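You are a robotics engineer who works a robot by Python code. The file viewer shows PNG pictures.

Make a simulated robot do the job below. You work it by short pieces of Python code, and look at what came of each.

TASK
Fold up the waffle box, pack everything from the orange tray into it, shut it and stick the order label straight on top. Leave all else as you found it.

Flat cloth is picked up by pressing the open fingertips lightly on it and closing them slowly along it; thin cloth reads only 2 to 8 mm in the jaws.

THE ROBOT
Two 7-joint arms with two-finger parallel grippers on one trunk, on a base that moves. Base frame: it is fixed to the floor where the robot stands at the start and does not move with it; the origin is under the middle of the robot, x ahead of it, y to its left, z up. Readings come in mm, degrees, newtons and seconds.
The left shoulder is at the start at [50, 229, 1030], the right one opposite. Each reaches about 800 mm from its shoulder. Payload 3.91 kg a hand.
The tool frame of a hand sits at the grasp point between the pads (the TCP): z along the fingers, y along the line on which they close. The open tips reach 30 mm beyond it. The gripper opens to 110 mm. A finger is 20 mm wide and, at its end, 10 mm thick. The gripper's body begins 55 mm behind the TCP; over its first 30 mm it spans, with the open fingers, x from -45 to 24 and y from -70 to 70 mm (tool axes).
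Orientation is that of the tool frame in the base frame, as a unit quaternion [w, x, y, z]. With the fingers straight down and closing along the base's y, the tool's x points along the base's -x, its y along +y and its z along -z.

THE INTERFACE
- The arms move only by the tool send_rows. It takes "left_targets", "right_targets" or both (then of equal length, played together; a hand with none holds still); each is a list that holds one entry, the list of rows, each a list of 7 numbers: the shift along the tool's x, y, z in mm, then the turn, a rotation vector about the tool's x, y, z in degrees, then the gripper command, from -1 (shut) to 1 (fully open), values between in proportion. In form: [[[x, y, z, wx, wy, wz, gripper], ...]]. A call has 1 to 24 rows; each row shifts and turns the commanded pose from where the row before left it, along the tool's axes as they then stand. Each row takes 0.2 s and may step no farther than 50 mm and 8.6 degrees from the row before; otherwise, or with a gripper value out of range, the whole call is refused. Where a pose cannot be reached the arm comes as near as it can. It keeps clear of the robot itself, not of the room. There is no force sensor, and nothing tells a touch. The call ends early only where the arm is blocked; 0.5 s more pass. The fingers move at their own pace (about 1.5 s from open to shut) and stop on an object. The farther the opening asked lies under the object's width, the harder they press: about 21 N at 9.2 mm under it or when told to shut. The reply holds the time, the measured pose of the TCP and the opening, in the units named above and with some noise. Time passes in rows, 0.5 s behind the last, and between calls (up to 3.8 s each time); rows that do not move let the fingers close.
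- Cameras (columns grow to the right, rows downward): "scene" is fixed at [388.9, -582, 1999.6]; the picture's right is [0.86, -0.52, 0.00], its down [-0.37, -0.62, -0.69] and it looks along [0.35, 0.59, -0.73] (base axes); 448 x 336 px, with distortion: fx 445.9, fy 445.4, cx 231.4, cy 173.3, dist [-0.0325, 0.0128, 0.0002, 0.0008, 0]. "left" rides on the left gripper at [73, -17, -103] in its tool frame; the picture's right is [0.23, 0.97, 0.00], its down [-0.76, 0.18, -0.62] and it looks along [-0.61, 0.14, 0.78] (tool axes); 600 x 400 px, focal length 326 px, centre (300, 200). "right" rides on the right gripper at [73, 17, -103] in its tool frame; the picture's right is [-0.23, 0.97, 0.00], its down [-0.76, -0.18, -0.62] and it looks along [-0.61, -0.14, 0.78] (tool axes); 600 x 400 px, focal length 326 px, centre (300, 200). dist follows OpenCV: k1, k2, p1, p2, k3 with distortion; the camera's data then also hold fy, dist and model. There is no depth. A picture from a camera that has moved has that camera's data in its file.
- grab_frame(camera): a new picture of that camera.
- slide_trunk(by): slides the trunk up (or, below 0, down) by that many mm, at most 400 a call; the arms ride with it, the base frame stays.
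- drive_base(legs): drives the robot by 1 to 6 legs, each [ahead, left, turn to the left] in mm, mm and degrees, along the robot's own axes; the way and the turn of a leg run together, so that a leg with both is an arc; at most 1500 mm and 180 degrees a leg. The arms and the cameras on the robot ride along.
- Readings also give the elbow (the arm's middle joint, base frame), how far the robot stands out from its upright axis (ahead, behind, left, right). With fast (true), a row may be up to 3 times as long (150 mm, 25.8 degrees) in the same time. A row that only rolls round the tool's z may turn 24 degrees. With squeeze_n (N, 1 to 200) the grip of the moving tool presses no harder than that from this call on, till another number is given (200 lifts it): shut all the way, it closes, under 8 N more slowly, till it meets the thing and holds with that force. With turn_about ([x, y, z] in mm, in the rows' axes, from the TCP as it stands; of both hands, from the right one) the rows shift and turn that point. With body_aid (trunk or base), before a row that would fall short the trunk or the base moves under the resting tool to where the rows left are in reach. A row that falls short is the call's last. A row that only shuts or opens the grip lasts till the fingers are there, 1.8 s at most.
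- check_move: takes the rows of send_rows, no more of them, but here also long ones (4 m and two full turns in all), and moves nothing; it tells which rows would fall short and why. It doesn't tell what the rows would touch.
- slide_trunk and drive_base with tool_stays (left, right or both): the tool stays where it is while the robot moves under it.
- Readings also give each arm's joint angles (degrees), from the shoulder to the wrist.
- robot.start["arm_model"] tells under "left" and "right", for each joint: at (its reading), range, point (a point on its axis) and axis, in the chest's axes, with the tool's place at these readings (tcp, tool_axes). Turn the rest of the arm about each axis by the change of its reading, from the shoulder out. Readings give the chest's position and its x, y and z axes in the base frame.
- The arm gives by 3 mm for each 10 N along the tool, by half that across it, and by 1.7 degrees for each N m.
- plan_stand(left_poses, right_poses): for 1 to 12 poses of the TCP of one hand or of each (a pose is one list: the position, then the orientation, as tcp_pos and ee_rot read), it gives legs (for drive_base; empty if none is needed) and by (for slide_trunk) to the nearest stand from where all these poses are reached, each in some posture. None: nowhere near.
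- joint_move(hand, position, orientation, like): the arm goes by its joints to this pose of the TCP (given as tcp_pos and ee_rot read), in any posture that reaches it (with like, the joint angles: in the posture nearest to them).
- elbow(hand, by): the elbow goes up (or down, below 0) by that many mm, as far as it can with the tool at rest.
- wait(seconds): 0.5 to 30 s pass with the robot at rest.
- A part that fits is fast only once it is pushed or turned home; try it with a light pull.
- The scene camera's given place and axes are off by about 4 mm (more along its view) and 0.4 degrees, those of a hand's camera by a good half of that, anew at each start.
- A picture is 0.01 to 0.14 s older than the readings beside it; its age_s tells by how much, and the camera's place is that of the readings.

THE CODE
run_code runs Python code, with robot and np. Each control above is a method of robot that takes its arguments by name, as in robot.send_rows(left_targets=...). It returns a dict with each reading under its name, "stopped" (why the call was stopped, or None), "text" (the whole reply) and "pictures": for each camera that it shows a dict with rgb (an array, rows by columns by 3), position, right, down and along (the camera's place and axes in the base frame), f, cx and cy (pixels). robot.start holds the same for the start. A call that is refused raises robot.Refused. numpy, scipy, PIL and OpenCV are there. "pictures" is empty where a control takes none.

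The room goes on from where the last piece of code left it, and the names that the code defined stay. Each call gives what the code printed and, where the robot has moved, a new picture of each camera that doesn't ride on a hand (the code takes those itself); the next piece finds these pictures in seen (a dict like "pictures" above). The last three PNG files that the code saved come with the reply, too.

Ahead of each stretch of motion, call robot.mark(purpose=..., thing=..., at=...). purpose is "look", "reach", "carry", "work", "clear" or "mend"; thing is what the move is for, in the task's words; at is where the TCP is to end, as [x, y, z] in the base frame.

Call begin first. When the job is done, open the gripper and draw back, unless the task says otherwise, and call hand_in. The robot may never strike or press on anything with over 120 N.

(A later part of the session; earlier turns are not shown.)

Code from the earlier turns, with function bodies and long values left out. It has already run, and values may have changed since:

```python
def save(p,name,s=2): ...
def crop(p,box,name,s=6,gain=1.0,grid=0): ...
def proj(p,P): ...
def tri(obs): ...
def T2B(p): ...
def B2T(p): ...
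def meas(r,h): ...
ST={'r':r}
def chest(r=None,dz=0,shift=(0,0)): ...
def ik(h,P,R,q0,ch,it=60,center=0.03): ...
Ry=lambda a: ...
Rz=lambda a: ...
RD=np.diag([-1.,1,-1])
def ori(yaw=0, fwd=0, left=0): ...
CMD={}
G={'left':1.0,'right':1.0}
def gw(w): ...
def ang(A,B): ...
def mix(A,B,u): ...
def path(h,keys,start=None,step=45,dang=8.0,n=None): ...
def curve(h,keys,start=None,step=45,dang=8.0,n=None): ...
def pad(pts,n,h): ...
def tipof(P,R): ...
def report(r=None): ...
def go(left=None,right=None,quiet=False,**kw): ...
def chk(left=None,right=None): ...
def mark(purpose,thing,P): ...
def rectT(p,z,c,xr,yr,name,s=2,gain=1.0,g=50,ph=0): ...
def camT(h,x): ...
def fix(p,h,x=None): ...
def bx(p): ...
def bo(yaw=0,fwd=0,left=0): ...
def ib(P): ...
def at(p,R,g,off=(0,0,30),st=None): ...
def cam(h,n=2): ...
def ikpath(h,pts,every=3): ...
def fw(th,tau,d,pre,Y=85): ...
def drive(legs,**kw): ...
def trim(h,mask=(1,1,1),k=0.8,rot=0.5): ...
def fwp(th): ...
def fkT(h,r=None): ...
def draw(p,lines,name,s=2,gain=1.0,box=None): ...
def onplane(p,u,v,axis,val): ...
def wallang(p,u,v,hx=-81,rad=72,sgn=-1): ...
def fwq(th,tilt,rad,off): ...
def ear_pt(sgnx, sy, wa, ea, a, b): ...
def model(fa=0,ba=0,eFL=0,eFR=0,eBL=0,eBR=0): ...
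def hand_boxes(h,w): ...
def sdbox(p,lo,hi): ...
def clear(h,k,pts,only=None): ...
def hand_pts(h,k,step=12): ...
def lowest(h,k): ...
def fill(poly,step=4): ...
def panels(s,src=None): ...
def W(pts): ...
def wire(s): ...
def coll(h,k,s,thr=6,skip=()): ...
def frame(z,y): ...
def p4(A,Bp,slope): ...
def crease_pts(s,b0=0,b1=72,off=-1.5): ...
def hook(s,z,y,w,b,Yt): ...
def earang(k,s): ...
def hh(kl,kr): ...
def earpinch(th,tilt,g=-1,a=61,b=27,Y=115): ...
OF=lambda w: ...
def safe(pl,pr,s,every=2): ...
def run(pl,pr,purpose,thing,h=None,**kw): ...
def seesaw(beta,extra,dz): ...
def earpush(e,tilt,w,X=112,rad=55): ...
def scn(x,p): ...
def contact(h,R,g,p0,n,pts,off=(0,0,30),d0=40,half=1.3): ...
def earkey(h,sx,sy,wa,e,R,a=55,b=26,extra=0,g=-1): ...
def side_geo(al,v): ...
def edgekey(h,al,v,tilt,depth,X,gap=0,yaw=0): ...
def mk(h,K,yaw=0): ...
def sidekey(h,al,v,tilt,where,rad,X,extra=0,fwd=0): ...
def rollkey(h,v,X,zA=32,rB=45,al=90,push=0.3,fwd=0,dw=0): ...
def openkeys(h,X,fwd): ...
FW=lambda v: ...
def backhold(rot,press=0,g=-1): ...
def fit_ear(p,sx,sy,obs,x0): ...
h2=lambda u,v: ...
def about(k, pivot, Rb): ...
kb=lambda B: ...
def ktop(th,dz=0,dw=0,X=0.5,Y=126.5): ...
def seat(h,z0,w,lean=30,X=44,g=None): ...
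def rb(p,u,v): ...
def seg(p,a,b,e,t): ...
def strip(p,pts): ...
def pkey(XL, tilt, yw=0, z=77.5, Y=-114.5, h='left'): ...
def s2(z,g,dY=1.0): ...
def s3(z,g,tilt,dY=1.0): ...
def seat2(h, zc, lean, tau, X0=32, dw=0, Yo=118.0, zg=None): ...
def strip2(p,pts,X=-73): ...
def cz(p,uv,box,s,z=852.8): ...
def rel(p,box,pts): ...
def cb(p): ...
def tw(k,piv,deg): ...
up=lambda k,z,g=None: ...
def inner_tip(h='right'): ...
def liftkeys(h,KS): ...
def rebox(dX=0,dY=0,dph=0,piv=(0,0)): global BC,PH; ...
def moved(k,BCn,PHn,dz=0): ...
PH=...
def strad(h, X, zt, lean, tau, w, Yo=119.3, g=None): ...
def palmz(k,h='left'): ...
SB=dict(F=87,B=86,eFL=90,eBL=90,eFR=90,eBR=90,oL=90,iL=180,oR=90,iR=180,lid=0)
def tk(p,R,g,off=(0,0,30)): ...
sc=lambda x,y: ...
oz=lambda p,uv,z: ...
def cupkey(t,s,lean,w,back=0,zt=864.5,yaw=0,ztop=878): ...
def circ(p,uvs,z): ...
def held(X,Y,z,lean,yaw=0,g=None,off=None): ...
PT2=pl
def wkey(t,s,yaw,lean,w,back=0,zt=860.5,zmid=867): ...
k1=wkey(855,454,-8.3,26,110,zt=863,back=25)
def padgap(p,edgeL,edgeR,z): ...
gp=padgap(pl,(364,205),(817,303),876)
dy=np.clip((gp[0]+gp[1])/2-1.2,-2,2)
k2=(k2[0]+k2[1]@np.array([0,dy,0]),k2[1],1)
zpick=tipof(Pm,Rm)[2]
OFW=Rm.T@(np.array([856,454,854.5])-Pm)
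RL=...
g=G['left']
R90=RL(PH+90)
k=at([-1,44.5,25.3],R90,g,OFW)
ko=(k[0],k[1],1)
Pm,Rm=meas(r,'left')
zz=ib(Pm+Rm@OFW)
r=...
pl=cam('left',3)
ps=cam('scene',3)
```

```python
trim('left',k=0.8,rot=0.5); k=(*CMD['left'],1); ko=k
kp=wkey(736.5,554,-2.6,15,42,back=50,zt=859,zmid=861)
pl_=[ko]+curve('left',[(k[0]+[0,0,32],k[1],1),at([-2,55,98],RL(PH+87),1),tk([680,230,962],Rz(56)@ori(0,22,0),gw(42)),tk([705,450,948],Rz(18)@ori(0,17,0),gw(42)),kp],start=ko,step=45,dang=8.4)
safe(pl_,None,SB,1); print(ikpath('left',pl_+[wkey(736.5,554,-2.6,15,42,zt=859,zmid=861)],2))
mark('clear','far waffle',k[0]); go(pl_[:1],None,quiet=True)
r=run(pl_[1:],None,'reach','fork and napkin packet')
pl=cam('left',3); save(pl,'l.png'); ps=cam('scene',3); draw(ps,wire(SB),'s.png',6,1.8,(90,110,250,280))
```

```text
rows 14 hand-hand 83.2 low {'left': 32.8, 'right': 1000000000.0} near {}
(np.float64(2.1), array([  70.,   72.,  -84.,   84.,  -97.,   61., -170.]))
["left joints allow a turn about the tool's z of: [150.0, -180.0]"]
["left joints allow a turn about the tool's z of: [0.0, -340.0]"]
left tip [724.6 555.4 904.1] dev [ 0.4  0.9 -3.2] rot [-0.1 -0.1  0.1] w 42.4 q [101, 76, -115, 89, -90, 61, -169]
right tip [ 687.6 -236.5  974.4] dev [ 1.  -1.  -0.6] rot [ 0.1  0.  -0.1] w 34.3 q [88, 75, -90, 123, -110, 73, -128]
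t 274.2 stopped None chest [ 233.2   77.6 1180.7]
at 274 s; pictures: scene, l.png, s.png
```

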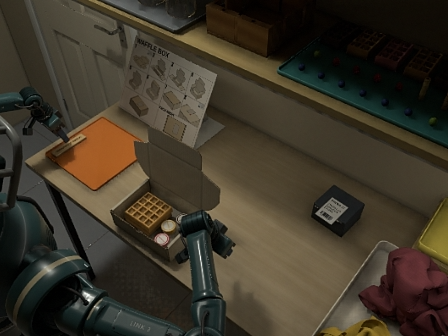

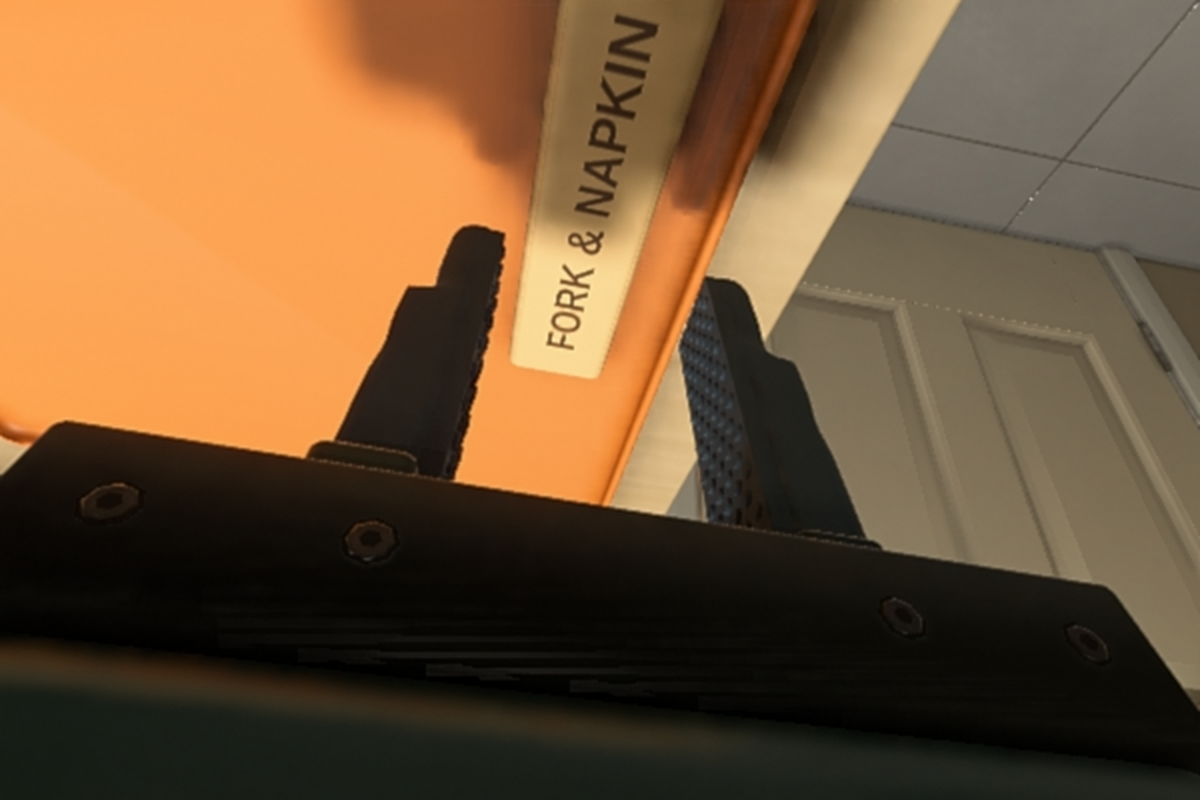

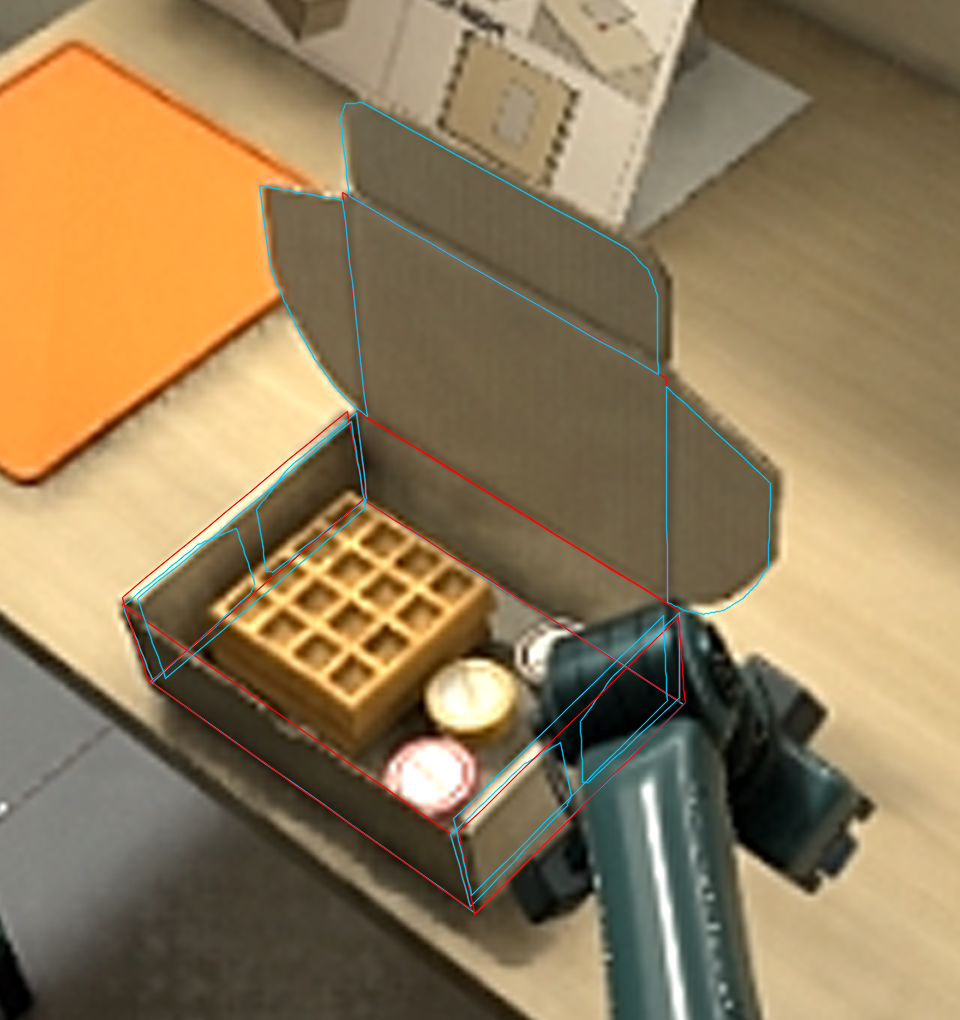

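```python
for n,a,b in(('pk fr',(510,363),(623,428)),('pk fl',(600,380),(696,449))): X,e=tri([(pl,*h2(*a)),(PT2,*h2(*b))]); print(n,B2T(X).round(1),e)
q={n:oz(pl,h2(*a),863)[:2] for n,a in dict(fr=(510,363),fl=(600,380),l0=(724,0),r0=(559,0)).items()}; print(q)
u=(q['fr']+q['fl']-q['l0']-q['r0']); u/=np.linalg.norm(u); yw=np.degrees(np.arctan2(u[1],u[0])); cpk=(q['fr']+q['fl'])/2-68.5*u; print(yw,cpk)
trim('left',k=1,rot=1)
kg=wkey(cpk[0],cpk[1]-1,max(yw,-2.6),15,42,zt=858.3,zmid=859); print(lowest('left',kg))
r=run(path('left',[kg],step=16)+[(kg[0],kg[1],gw(14))],None,'reach','fork and napkin packet',squeeze_n=8)
Pm,Rm=meas(ST['r'],'left'); print(ST['r']['left_width'])
pl=cam('left',2); save(pl,'l.png')
```

```text
pk fr [803.5 534.9 864.8] [1.1, 1.1]
pk fl [807.6 567.8 862.1] [0.8, 0.8]
{'fr': array([804. , 534.7]), 'fl': array([805.2, 567.5]), 'l0': array([675.6, 570.1]), 'r0': array([682.5, 537. ])}
-1.1179358469132494 [736.11303873 552.436464  ]
{'f+': 5.7, 'f-': 5.7, 'body': 84.2, 'wrist': 122.2, 'cam': 101.6, 'brk': 129.4}
["left joints allow a turn about the tool's z of: [0.0, -330.0]"]
left tip [736.3 550.2 859.7] dev [ 0.1 -1.3  1.4] rot [0.1 0.2 0. ] w 33.6 q [94, 71, -116, 85, -90, 54, -167]
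right tip [ 687.5 -236.4  974.4] dev [ 0.9 -0.9 -0.6] rot [ 0.1  0.  -0.1] w 34.3 q [88, 75, -90, 123, -110, 73, -128]
t 275.8 stopped None chest [ 233.1   77.5 1180.7]
33.6
at 276 s; pictures: scene, l.png
```

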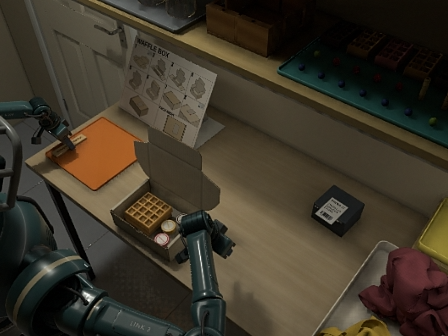

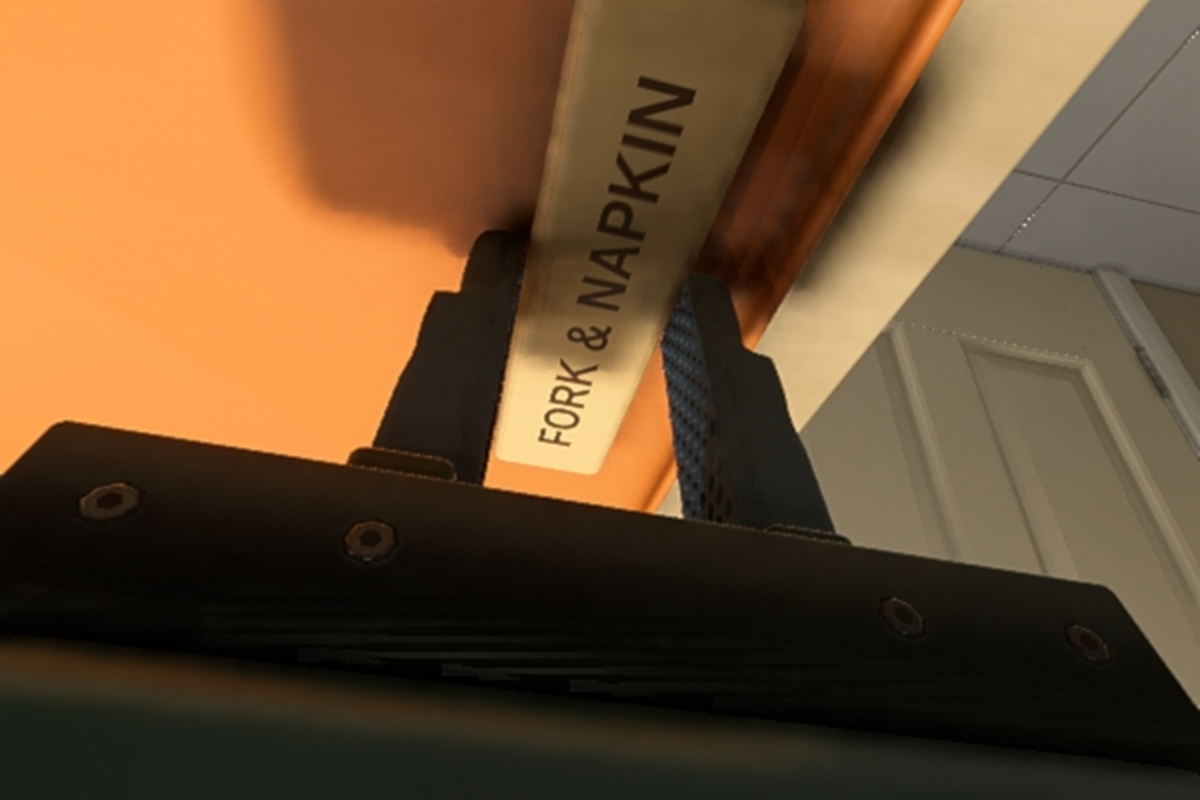

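```python
import linecache
Pm,Rm=meas(ST['r'],'left'); OFP=Rm.T@(np.array([cpk[0],550.5,852.8])-Pm); OFP[1]=0
P,R=CMD['left']; g=G['left']; RP=lambda y:Rz(y)@ori(0,15,0)
keys=[(P+[-3,0,32],R,g),tk([715,460,940],RP(18),g),tk([690,250,965],RP(58),g),at([0,55,98],RP(PH+87),g,OFP),at([2,25,72],RP(PH+90),g,OFP)]
pl_=curve('left',keys,step=45,dang=8.4); safe(pl_,None,SB,1); print(ikpath('left',pl_,2))
r=run(pl_,None,'carry','fork and napkin packet')
trim('left',k=1,rot=1)
r=run(path('left',[at([2,25,52.3],RP(PH+90),g,OFP)],step=11),None,'carry','fork and napkin packet')
Pm,Rm=meas(r,'left'); print(ib(Pm+Rm@OFP))
pl=cam('left',3); draw(pl,wire(SB),'l.png',2,1.2)
n=0
for k,v in linecache.cache.items():
    if len(v)>2 and not k.endswith('.py'):
        src=''.join(v[2])
        if 'earkey(' in src and 'def moved' not in src and 'linecache' not in src:
            n+=1
            for l in v[2]:
                if 'earkey(' in l or 'ES' in l or 'for e in' in l: print(k,l.strip()[:230])
```

```text
rows 13 hand-hand 88.8 low {'left': 46.2, 'right': 1000000000.0} near {}
(np.float64(8.5), array([  97.,   -2., -107.,   74.,  -82.,   90.,  -14.]))
["left joints allow a turn about the tool's z of: [150.0, -190.0]"]
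left tip [687.1  53.5 930.7] dev [-3.1 -1.4  1.8] rot [0.  0.2 0.1] w 33.3 q [96, -2, -106, 74, -82, 91, -14]
right tip [ 687.5 -236.2  974.6] dev [ 0.9 -0.7 -0.4] rot [ 0.1  0.  -0.1] w 34.3 q [88, 75, -89, 123, -110, 73, -128]
t 278.9 stopped None chest [ 233.7   78.6 1179.7]
["left joints allow a turn about the tool's z of: [150.0, -190.0]"]
left tip [693.2  55.9 909.8] dev [3.  1.  0.6] rot [-0.1  0.3 -0. ] w 33.3 q [94, -3, -107, 72, -84, 89, -15]
right tip [ 687.6 -236.5  974.5] dev [ 1.  -1.1 -0.5] rot [ 0.1  0.  -0.1] w 34.3 q [88, 75, -89, 123, -110, 73, -128]
t 279.6 stopped None chest [ 233.8   78.3 1179.7]
[ 4.87996967 25.89922514 52.91700506]
code54 def earkey(h,sx,sy,wa,e,R,a=55,b=26,extra=0,g=-1):
code54 k0=earkey('right',-1,-1,78,-31,Rr,extra=9); print(ib(tipof(*k0[:2])))
code56 pr=[earkey('right',-1,-1,wa,e,Rr,b=24) for e,wa in seq]
code58 k1=earkey('right',-1,-1,78,163,Rr,b=24)
code58 kb=earkey('right',1,-1,82,0,Rb,extra=7,b=28)
code58 pr2=[earkey('right',1,-1,82,e,bo(0,6+min(e,60)/60*10,54-max(0,e-40)/120*14),b=26) for e in (4,20,38,56,74,92,110,126,140,151,158)]
code69 k0=earkey('left',-1,1,78,-31,Rl,extra=9); print(ib(tipof(*k0[:2])))
code69 pl2=[earkey('left',-1,1,wa,e,Rl,b=24) for e,wa in seq]
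code71 pl2=[earkey('left',-1,1,wa,e,Rl,b=24) for e,wa in seq]
code71 pl4=[earkey('left',1,1,77,e,Rb,b=24,extra=5 if e==74 else 0) for e in sq]
at 280 s; pictures: scene, l.png
```

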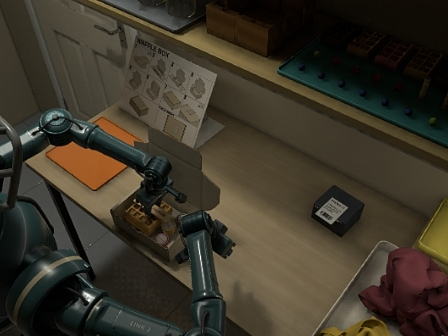

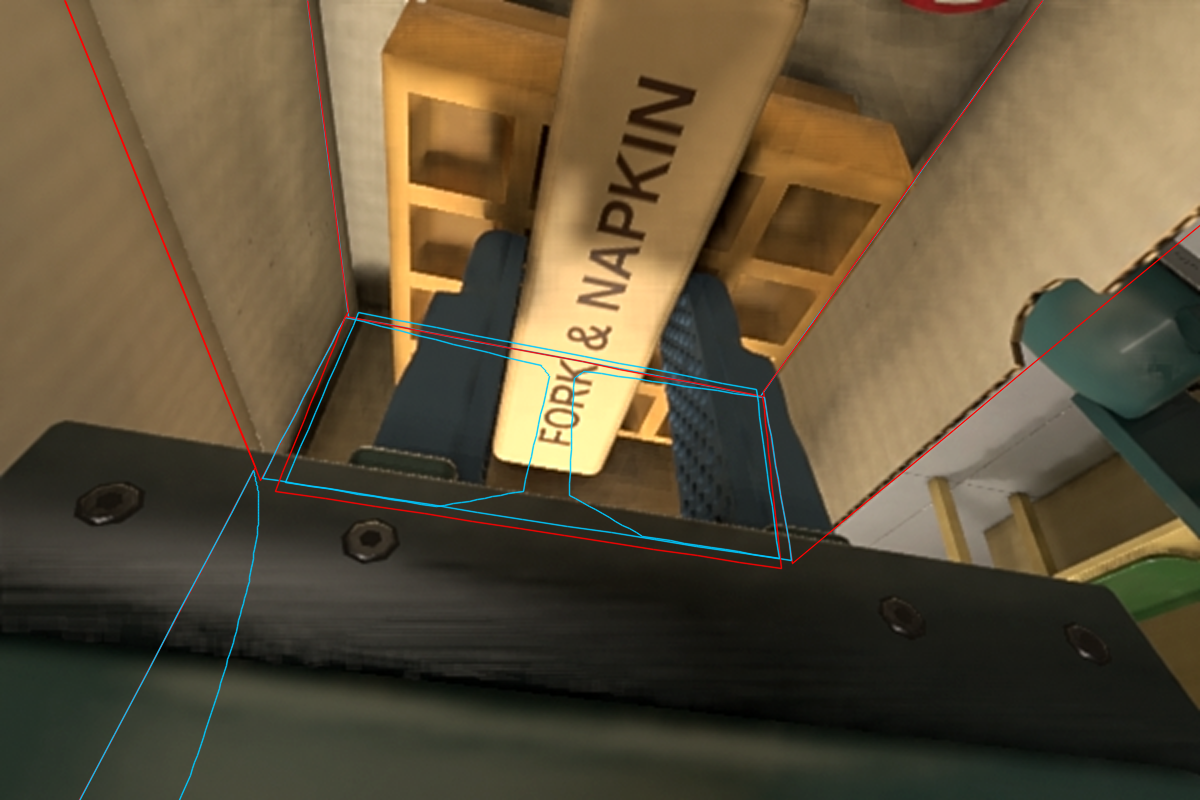

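```python
XH,ZH=82.0,73.0
def lidpt(th,u,a,be,sy,nn=0):
    t,b=np.radians([th,be]); eu=np.array([-np.sin(t),0,np.cos(t)]); en=np.array([-np.cos(t),0,-np.sin(t)]); Y=np.array([0,sy,0.])
    return np.array([XH,0,ZH])+u*eu+107*Y+a*(np.sin(b)*en+np.cos(b)*Y)+nn*(np.sin(b)*Y-np.cos(b)*en)
def wingR(h,gam,pitch,roll):
    sy=1 if h=='left' else -1
    return Rz(PH-sy*(90-gam))@Ry(-(90-pitch))@Rz(roll)@RD
def wingkey(h,th,be,R,gam,u=105,o=16,gap=0):
    sy=1 if h=='left' else -1; Rb=Rz(-PH)@R; g=np.radians(gam); hd=np.array([np.sin(g),-sy*np.cos(g),0]); nin=np.array([-np.cos(g),-sy*np.sin(g),0])
    cs=[np.array([x,y,30.]) for x in(-10,10) for y in(-10,10)]; Q=max(cs,key=lambda c:(Rb@c)@(nin+0.5*hd))
    p=lidpt(th,u,64,be,sy,1.3)+o*hd if be<=gam else lidpt(th,u,64-o,be,sy,1.3)
    return at(p-gap*nin,R,-1,Q)
for h in('left','right'):
    for roll in (0,90,180,-90):
        for pitch in (20,35):
            R=wingR(h,50,pitch,roll); q=ST['r'][h+'_joint angles']; out=[]
            best=None
            for q0 in (q,list(q[:6])+[0],list(q[:6])+[100],list(q[:6])+[-120]):
                qq=q0; o=[]
                for th,be in((-2.5,0),(-2.5,50),(-2.5,95),(28,95),(55,95)):
                    k=wingkey(h,th,be,R,50); qq,e,m=ik(h,k[0],k[1],qq,chest(),50); o.append((round(m.min()) if e<1 else -round(e),qq.round(0)))
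                sc_=min(a for a,b in o)
                if best is None or sc_>best[0]: best=(sc_,o)
            print(h,roll,pitch,best[0],best[1][0][1],best[1][-1][1],'turn',round(ang(CMD[h][1],R)))
```

```text
left 0 20 8 [  19.    2.    4.  117. -139.   76.  152.] [ -15.   -7.   -5.  134. -147.   63.  141.] turn 136
left 0 35 4 [  95.   57. -102.  115. -122.   32. -142.] [  44.   54.  -70.  136. -160.   54. -131.] turn 133
left 90 20 8 [  39.   53.  -44.  117. -134.   35.  -71.] [ -11.   13.  -14.  134. -150.   52. -108.] turn 85
left 90 35 8 [  75.   57.  -78.  115. -121.   41.  -62.] [  17.   40.  -40.  136. -155.   64.  -66.] turn 73
left 180 20 8 [  36.   51.  -40.  117. -133.   37.   16.] [ -13.    7.  -11.  134. -148.   55.  -24.] turn 96
left 180 35 8 [  72.   57.  -75.  115. -121.   42.   27.] [  17.   40.  -39.  136. -155.   64.   24.] turn 84
left -90 20 8 [  29.   44.  -30.  117. -131.   43.   97.] [ -13.    7.  -11.  134. -148.   55.   65.] turn 156
left -90 35 8 [  65.   56.  -66.  115. -121.   46.  114.] [   8.   29.  -29.  136. -155.   69.  101.] turn 152
right 0 20 12 [ 108.   67. -129.  108. -136.   -4. -135.] [   1.   68.  -31.  130. -152.   16. -153.] turn 61
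right 0 35 -3 [ 64.  66. -65. 107. -95.  40. 172.] [  -2.   10.    8.  134. -134.   86.  151.] turn 51
right 90 20 12 [ 65.  71. -76. 108. -82.  14.  70.] [ -14.   34.   -1.  130. -119.   43.   64.] turn 128
right 90 35 11 [ 71.  67. -73. 107. -93.  37.  85.] [   1.   52.  -15.  133. -128.   52.   92.] turn 127
right 180 20 12 [ 67.  71. -79. 108. -81.  13. -20.] [ -14.   37.   -2.  130. -120.   41.  -24.] turn 152
right 180 35 10 [ 72.  67. -74. 107. -93.  36.  -5.] [  10.   64.  -28.  134. -131.   42.   13.] turn 148
right -90 20 12 [  60.   70.  -70.  108.  -85.   16. -109.] [ -12.   47.   -8.  130. -123.   32. -105.] turn 77
right -90 35 10 [ 71.  67. -73. 107. -93.  37. -95.] [  11.   65.  -30.  134. -131.   41.  -76.] turn 67
at 280 s; pictures: none, as the robot has not moved
```

```python
GAM=50; RWg={'left':wingR('left',GAM,35,90),'right':wingR('right',GAM,35,-90)}
TH0=-2.5; SB=dict(SB,B=87.5)
def shift(k,d): return (k[0]+Rz(PH)@np.array(d,float),k[1],k[2])
kw={h:wingkey(h,TH0,0,RWg[h],GAM,gap=10) for h in RWg}
P,R=CMD['left']; ko=(P,R,gw(45))
pl_=[ko]+curve('left',[(P+[0,0,35],R,gw(45)),at([-5,70,135],mix(R,RWg['left'],0.25),-1),at([30,175,180],mix(R,RWg['left'],0.7),-1),shift(kw['left'],(-22,30,5)),kw['left']],start=ko,step=45)
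pr_=curve('right',[at([45,-240,165],mix(CMD['right'][1],RWg['right'],0.6),-1),shift(kw['right'],(-18,-28,5)),kw['right']],step=45,n=len(pl_)-1); pr_=[(*CMD['right'],G['right'])]+pr_
safe(pl_,pr_,SB,1); print(ikpath('left',pl_,2),ikpath('right',pr_,2))
for h in RWg:
    for th,be in((TH0,0),(TH0,25),(TH0,50),(TH0,75),(TH0,95),(20,95),(40,95),(55,95)):
        k=wingkey(h,th,be,RWg[h],GAM); s=dict(SB,lid=th-TH0,wL=be,wR=be); print(h,th,be,coll(h,k,s,15))
```

```text
rows 12 hand-hand 93.1 low {'left': 56.6, 'right': 120.8} near {}
(np.float64(17.6), array([  71.,   57.,  -73.,  113., -119.,   42.,  -66.])) (np.float64(20.1), array([ 66.,  66., -66., 105., -92.,  39., -98.]))
left -2.5 0 {'wL': {'f+': -0.4, 'f-': -0.8}}
left -2.5 25 {'wL': {'f+': -0.1, 'f-': -0.4}}
left -2.5 50 {'wL': {'f+': 0.0, 'f-': -0.3}}
left -2.5 75 {'wL': {'f+': 3.6, 'f-': 1.5}}
left -2.5 95 {'wL': {'f+': 5.9, 'f-': 2.4}}
left 20 95 {'wL': {'f+': 6.1, 'f-': 2.3}}
left 40 95 {'wL': {'f+': 6.4, 'f-': 2.4}}
left 55 95 {'eFL': {'f+': 5.4, 'f-': 13.8}, 'wL': {'f+': 6.1, 'f-': 2.6}, 'oL': {'f+': 3.1, 'f-': 11.3}, 'iL': {'f+': 3.2, 'f-': 11.3}}
right -2.5 0 {'wR': {'f+': -0.8, 'f-': -0.4}}
right -2.5 25 {'wR': {'f+': -0.4, 'f-': -0.1}}
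right -2.5 50 {'wR': {'f+': -0.3, 'f-': 0.0}}
right -2.5 75 {'wR': {'f+': 1.5, 'f-': 3.6}}
right -2.5 95 {'wR': {'f+': 2.4, 'f-': 5.9}}
right 20 95 {'wR': {'f+': 2.3, 'f-': 6.1}}
right 40 95 {'wR': {'f+': 2.4, 'f-': 6.4}}
right 55 95 {'eFR': {'f+': 13.8, 'f-': 5.4}, 'wR': {'f+': 2.6, 'f-': 6.1}, 'oR': {'f+': 11.3, 'f-': 3.1}, 'iR': {'f+': 11.3, 'f-': 3.2}}
at 280 s; pictures: none, as the robot has not moved
```

```python
U=112
kw={h:wingkey(h,TH0,0,RWg[h],GAM,u=U,gap=10) for h in RWg}
pl_=curve('left',[(P+[0,0,35],R,gw(45)),at([-5,70,135],mix(R,RWg['left'],0.25),-1),at([30,175,183],mix(R,RWg['left'],0.7),-1),shift(kw['left'],(-22,30,4)),kw['left']],start=ko,step=45)
pr_=curve('right',[at([45,-240,170],mix(CMD['right'][1],RWg['right'],0.6),-1),shift(kw['right'],(-18,-28,4)),kw['right']],step=45,n=len(pl_))
mark('clear','fork and napkin packet',P); go([ko],None,quiet=True)
r=run(pl_,pr_,'reach','waffle box lid wings',squeeze_n=200)
pl=cam('left',3); pr=cam('right',3); ps=cam('scene',3)
draw(pl,wire(SB),'l.png',2,1.2); draw(pr,wire(SB),'r.png',2,1.0); draw(ps,wire(SB),'s.png',6,1.8,(90,110,250,280))
```

```text
["left joints allow a turn about the tool's z of: [150.0, -190.0]"]
["left joints allow a turn about the tool's z of: [170.0, -300.0]", "right joints allow a turn about the tool's z of: [270.0, -70.0]"]
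left tip [ 796.8  212.8 1023.2] dev [ 3.7  0.8 -3.5] rot [ 0.1 -0.2 -0.5] w 0.1 q [97, 57, -106, 112, -118, 29, -55]
right tip [ 803.4 -148.6 1026.6] dev [ 0.9 -1.5 -0.1] rot [ 0.1 -0.   0.1] w 0.2 q [79, 67, -82, 104, -87, 34, -99]
t 282.9 stopped None chest [ 232.9   79.2 1185.2]
at 283 s; pictures: scene, l.png, r.png, s.png
```

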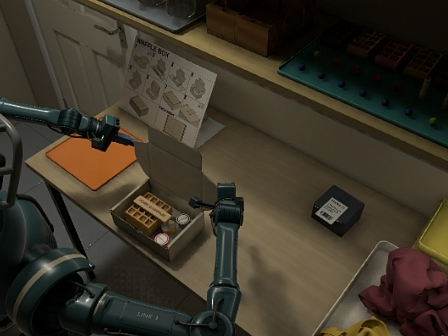

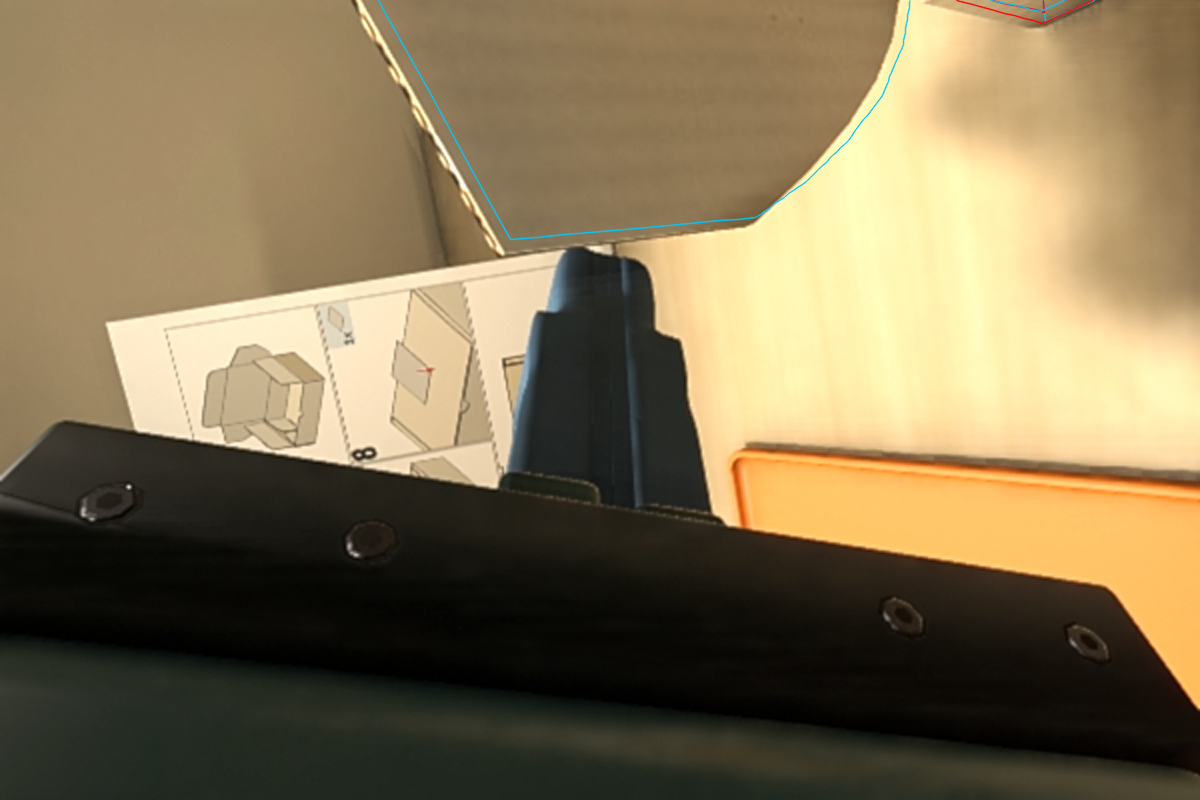

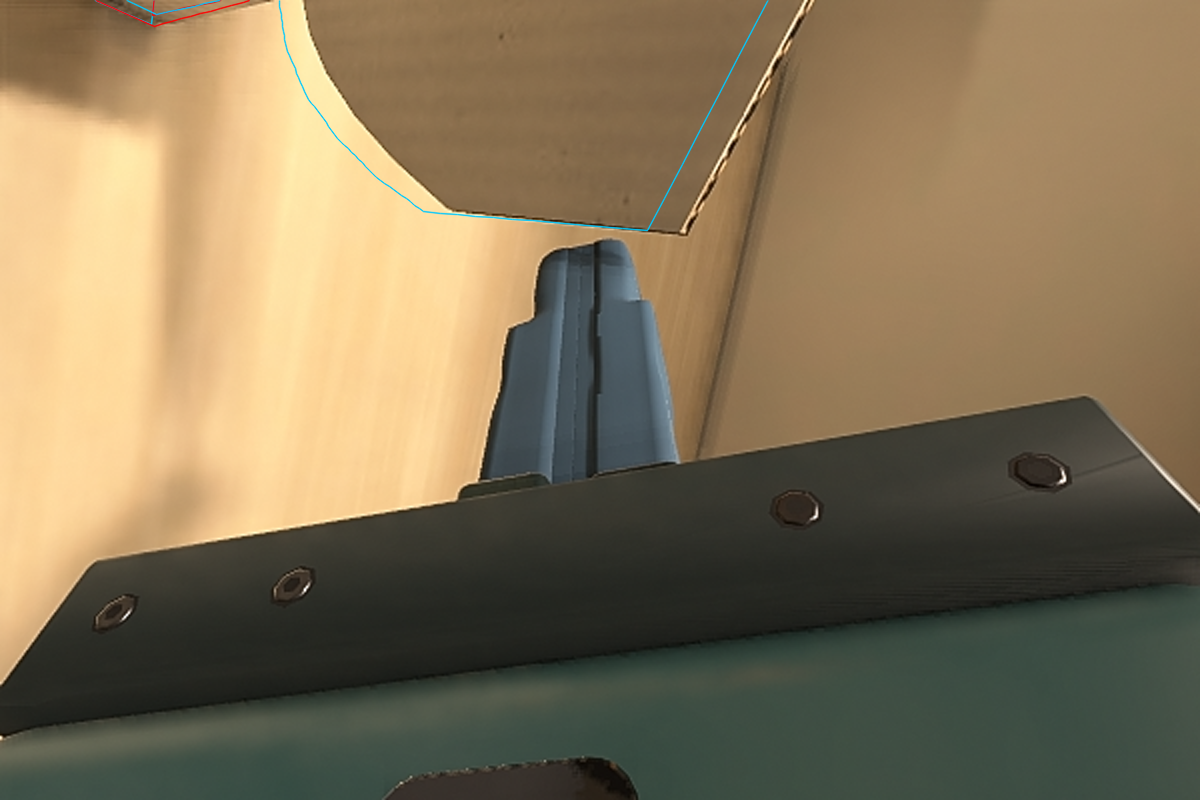

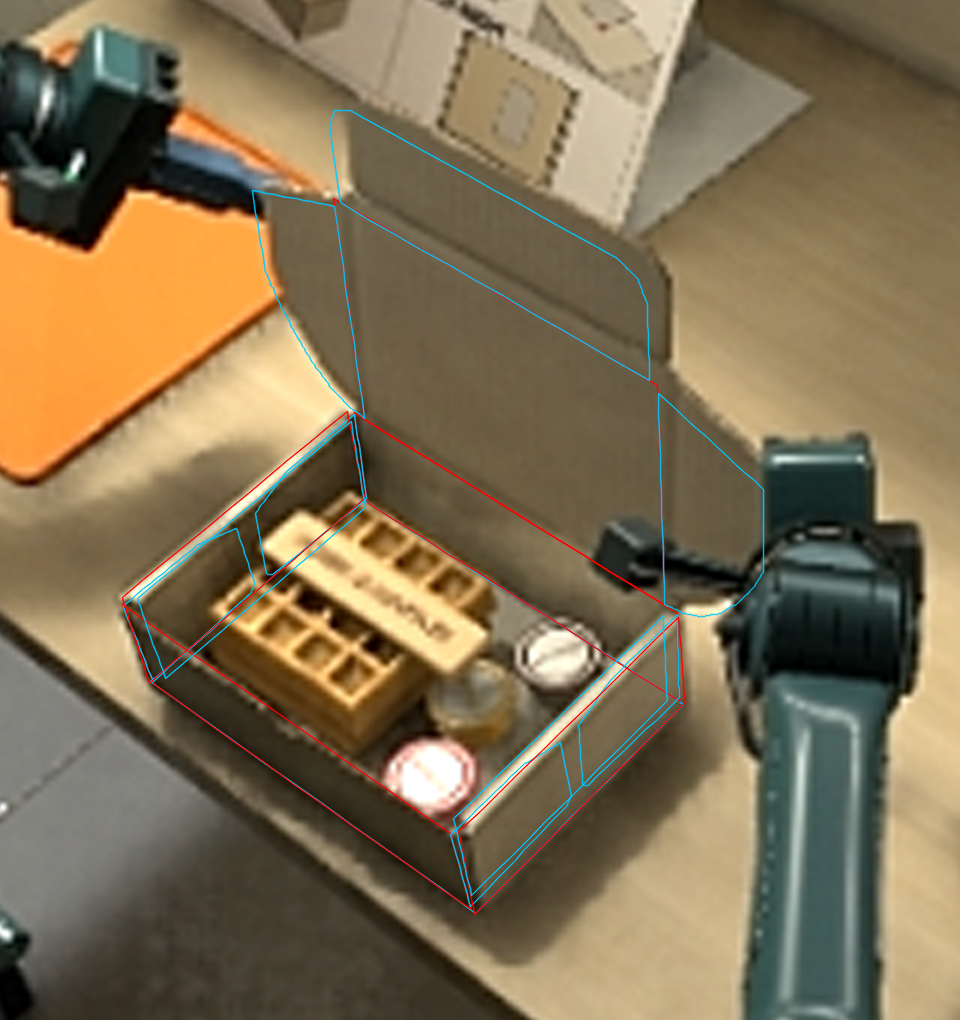

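```python
s6=lambda x,y:(90+x/6-.5,110+y/6-.5)
for n,p,a,b in(('L top',pl,(503,256),(262,186)),('R top',pr,(687,234),(779,472)),('R bot',pr,(452,210),(778,557))):
    X,e=tri([(p,*h2(*a)),(ps,*s6(*b))]); print(n,ib(B2T(X)).round(1),e)
for z1,z2 in((202.5,145),(204.5,147)):
    print([onplane(pl,*h2(503,256),2,z1),onplane(pl,*h2(750,226),2,z2),onplane(pr,*h2(687,234),2,z1),onplane(pr,*h2(452,210),2,z2)])
print('corner L',onplane(pl,*h2(1041,27),2,73),'R',onplane(pr,*h2(156,27),2,73))
print('wing top edge',onplane(pl,*h2(356,0),0,92),onplane(pr,*h2(813,0),0,95))
crop(pl,(130,130,290,250),'c.png',7,1.0)
```

```text
L top [ 97.5 172.2 200.7] [0.3, 0.3]
R top [ 102.9 -169.1  203.6] [0.6, 0.6]
R bot [ 103.4 -166.9  136.8] [0.7, 0.7]
[array([ 94.7, 172.9, 202.5]), array([ 89.3, 172.4, 145. ]), array([ 105.5, -168.2,  202.5]), array([  95.6, -168.7,  145. ])]
[array([ 91. , 173.4, 204.5]), array([ 87.6, 172.7, 147. ]), array([ 102. , -168.8,  204.5]), array([  93.9, -169. ,  147. ])]
corner L [ 57.3 138.5  73. ] R [  57.9 -137.4   73. ]
wing top edge [ 92.  133.9 219.8] [  95.  -131.9  223. ]
at 283 s; pictures: c.png
```

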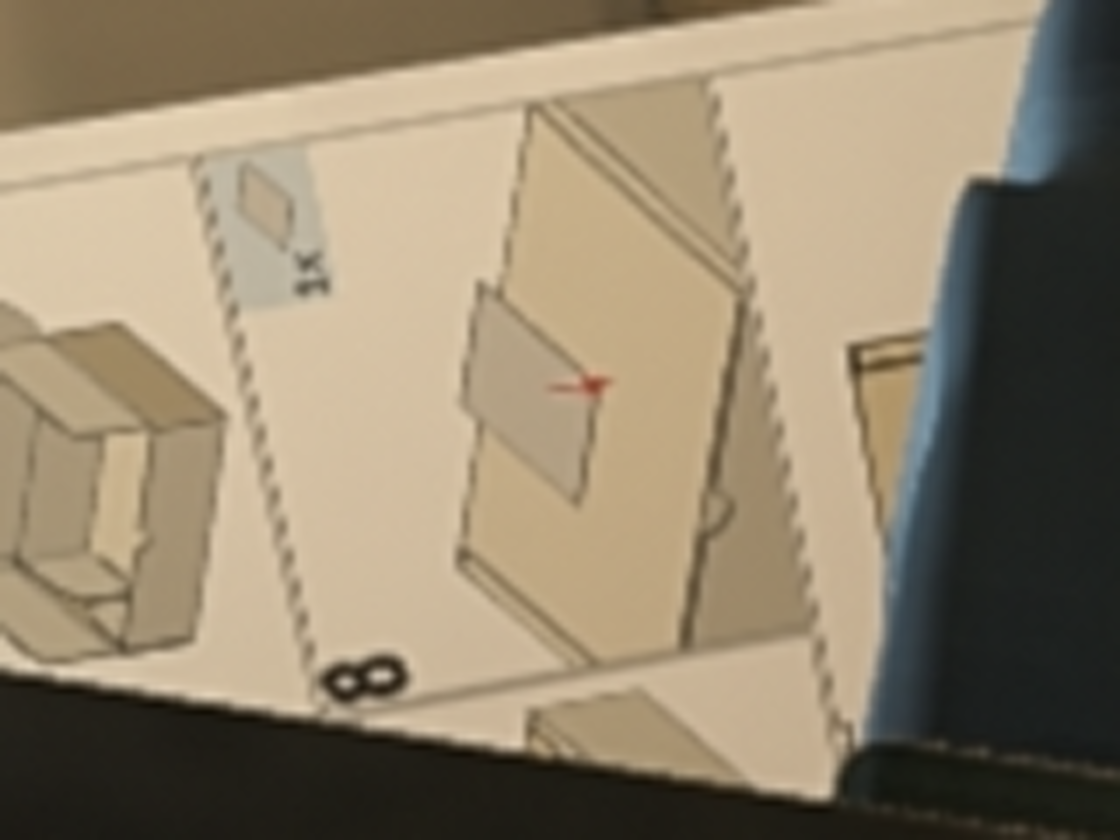

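```python
for h in RWg: trim(h,k=0.8,rot=0.5)
OFW2={'left':np.array([-2.5,1.8,0]),'right':np.array([3,2.3,0])}
def wk(h,th,be,gap=0):
    return shift(wingkey(h,th,be,RWg[h],GAM,u=U,gap=gap),OFW2[h]*max(0,1-be/60))
seq=[(-7.5,0,4),(-6,5,0),(-5,14,0),(-4,25,0),(-3,37,0),(-2,50,0),(-1,62,0),(0,74,0),(0,85,0),(0,95,0)]
pl_=[wk('left',*s) for s in seq]; pr_=[wk('right',*s) for s in seq]
r=run(pl_,pr_,'work','waffle box lid wings')
S3=dict(SB,lid=2.5,wL=95,wR=95)
pl=cam('left',2); pr=cam('right',2); ps=cam('scene',3)
draw(pl,wire(S3),'l.png',2,1.2); draw(pr,wire(S3),'r.png',2,1.0); draw(ps,wire(S3),'s.png',6,1.8,(90,110,250,280))
```

```text
["left joints allow a turn about the tool's z of: [190.0, -280.0]", "right joints allow a turn about the tool's z of: [250.0, -110.0]"]
left tip [ 722.   144.4 1027.5] dev [-0.1 -1.6  0.7] rot [ 0.1 -0.1 -0.1] w 0.1 q [93, 53, -100, 128, -139, 44, -30]
right tip [ 727.9  -85.  1026.2] dev [-0.3 -0.2 -0.7] rot [ 0.  -0.3 -0.1] w 0.2 q [76, 70, -82, 125, -115, 36, -68]
t 285.4 stopped None chest [ 233.2   77.7 1188. ]
at 285 s; pictures: scene, l.png, r.png, s.png
```

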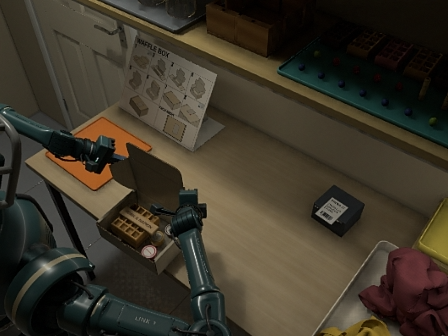

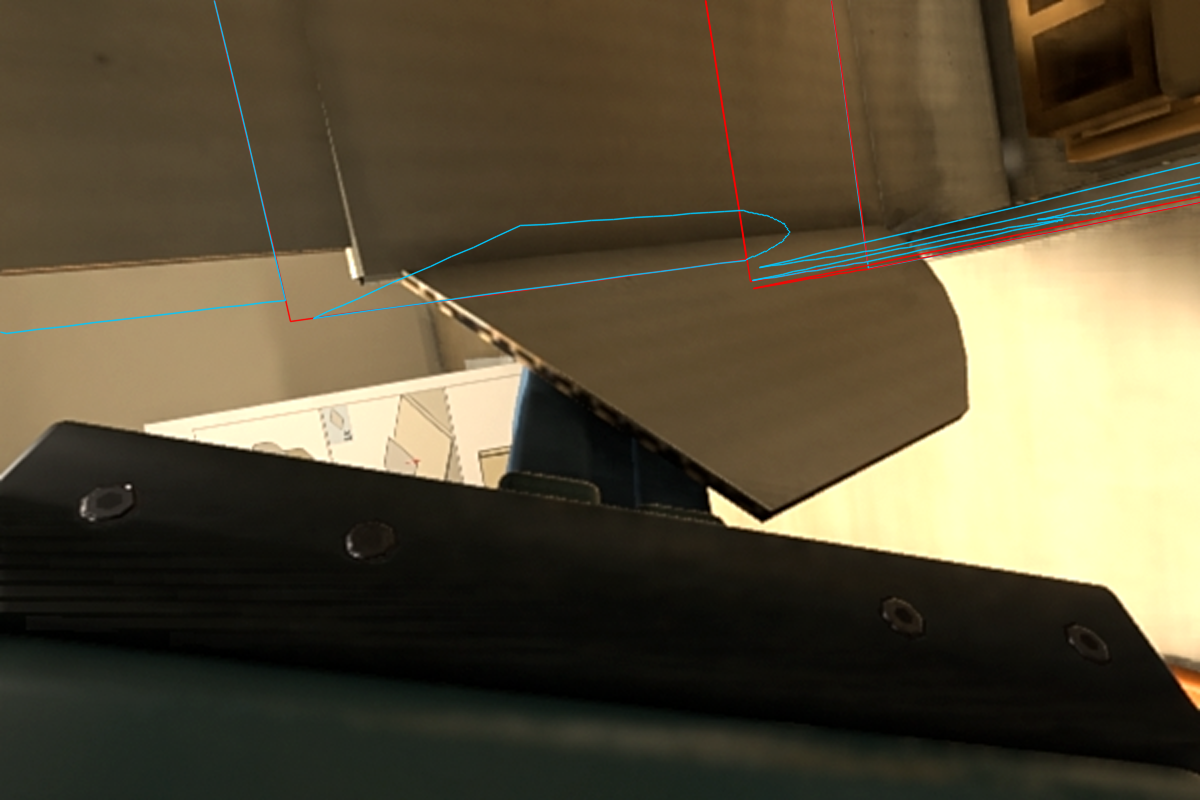

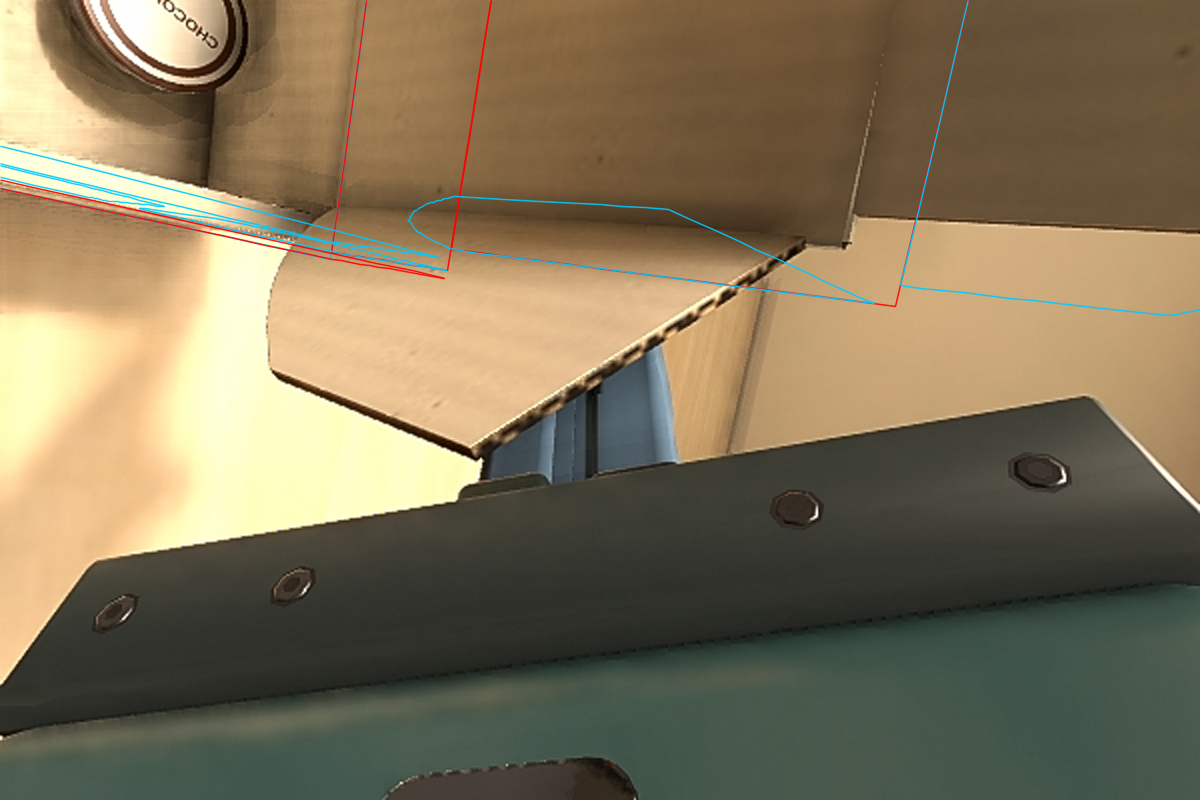

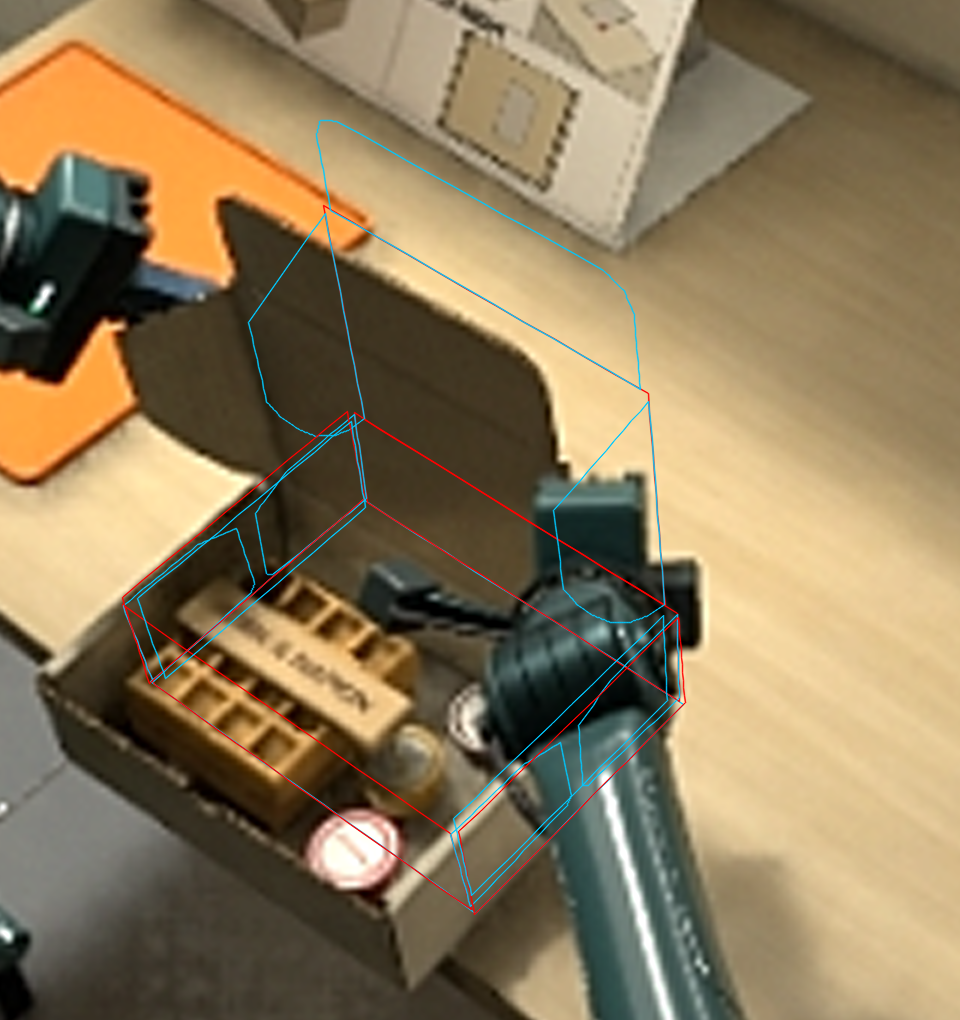

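```python
from scipy.optimize import least_squares
PW=(pl,pr,ps)
def kp_(s):
    o={}; B=s['B']; th=B-90+s['lid']; hx=81+71.5*np.cos(np.radians(B)); hz=1.5+71.5*np.sin(np.radians(B))
    d=np.array([hx-XH,0,hz-ZH])
    for sy,m in((1,'L'),(-1,'R')):
        be=s['w'+m]
        o['wtop'+m]=lidpt(th,s.get('ut',130),64,be,sy)+d; o['wbot'+m]=lidpt(th,s.get('ub',72),64,be,sy)+d
        o['root'+m]=lidpt(th,s.get('ur',150),0,be,sy)+d; o['lidc'+m]=lidpt(th,159,0,be,sy)+d; o['hinge'+m]=lidpt(th,1,0,be,sy)+d
        o['bfoot'+m]=np.array([79.7,sy*110.2,2.8]); o['ftop'+m]=np.array([-84.5,sy*117,72.5]); o['ffoot'+m]=np.array([-82.3,sy*119.3,0])
        t=np.radians(th+s.get('tuck',0)); o['ttip'+m]=o['lidc'+m]-[0,sy*5,0]+50*np.array([-np.sin(t),0,np.cos(t)])
    return o
def fit(obs,free,s0,prior=None):
    def unpack(x):
        s=dict(s0); s.update(zip(free,x)); return s
    def res(x):
        s=unpack(x); K=kp_(s); Q=Rz(PH+s.get('ph',0)); c=bx([s.get('dX',0),s.get('dY',0),0]); e=[]
        for p,n,uv,w in obs: e+=list(w*(np.ravel(proj(p,T2B(c+Q@K[n])))-uv))
        for k,(v,w) in (prior or {}).items(): e.append(w*(s[k]-v))
        return np.array(e)
    f=least_squares(res,[s0.get(k,0) for k in free],loss='soft_l1'); s=unpack(f.x)
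    print({k:round(float(s[k]),1) for k in free}); print([(o[1],np.round(f.fun[2*i:2*i+2]/o[3],1).tolist()) for i,o in enumerate(obs)]); return s
obs=[(pl,'lidcL',h2(360,280),1),(pl,'wtopL',h2(765,517),1),(pl,'wbotL',h2(967,410),1),(pl,'rootL',h2(403,272),1),(pl,'bfootL',h2(1010,205),1),(pl,'hingeL',h2(886,226),1),
(pr,'lidcR',h2(850,246),1),(pr,'wtopR',h2(477,455),1),(pr,'wbotR',h2(272,372),1),(pr,'rootR',h2(805,241),1),(pr,'bfootR',h2(207,187),1),(pr,'hingeR',h2(331,208),1),
(ps,'ftopL',s6(38,678),2),(ps,'ffootR',s6(408,990),2),(ps,'ftopR',s6(388,915),2),(ps,'wtopL',s6(118,332),2),(ps,'wbotL',s6(140,410),2)]
sf=fit(obs,['dX','dY','ph','B','lid','wL','wR','ut','ub','ur'],dict(SB,dX=-60,lid=5,wL=20,wR=20,ut=130,ub=72,ur=150),{'B':(88,0.5)})
for h in RWg: print(h,ib(tipof(*meas(ST['r'],h))))
```

```text
{'dX': -53.8, 'dY': -0.3, 'ph': 1.7, 'B': 86.9, 'lid': 5.2, 'wL': 50.0, 'wR': 52.2, 'ut': 134.2, 'ub': 75.6, 'ur': 153.7}
[('lidcL', [4.3, 3.6]), ('wtopL', [-2.4, -0.7]), ('wbotL', [0.8, 1.1]), ('rootL', [-1.0, 5.8]), ('bfootL', [1.4, 8.7]), ('hingeL', [0.8, 2.2]), ('lidcR', [-10.3, 2.0]), ('wtopR', [-0.6, -0.3]), ('wbotR', [0.1, 0.8]), ('rootR', [-2.8, 3.2]), ('bfootR', [0.5, 8.9]), ('hingeR', [0.4, 0.6]), ('ftopL', [0.2, -0.1]), ('ffootR', [0.4, 0.2]), ('ftopR', [-0.5, -0.6]), ('wtopL', [-1.1, 0.3]), ('wbotL', [-0.5, 0.2])]
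left [ 35.99191351 113.82954375 177.48523751]
right [  35.92133479 -115.72313999  176.19777588]
at 285 s; pictures: none, as the robot has not moved
```

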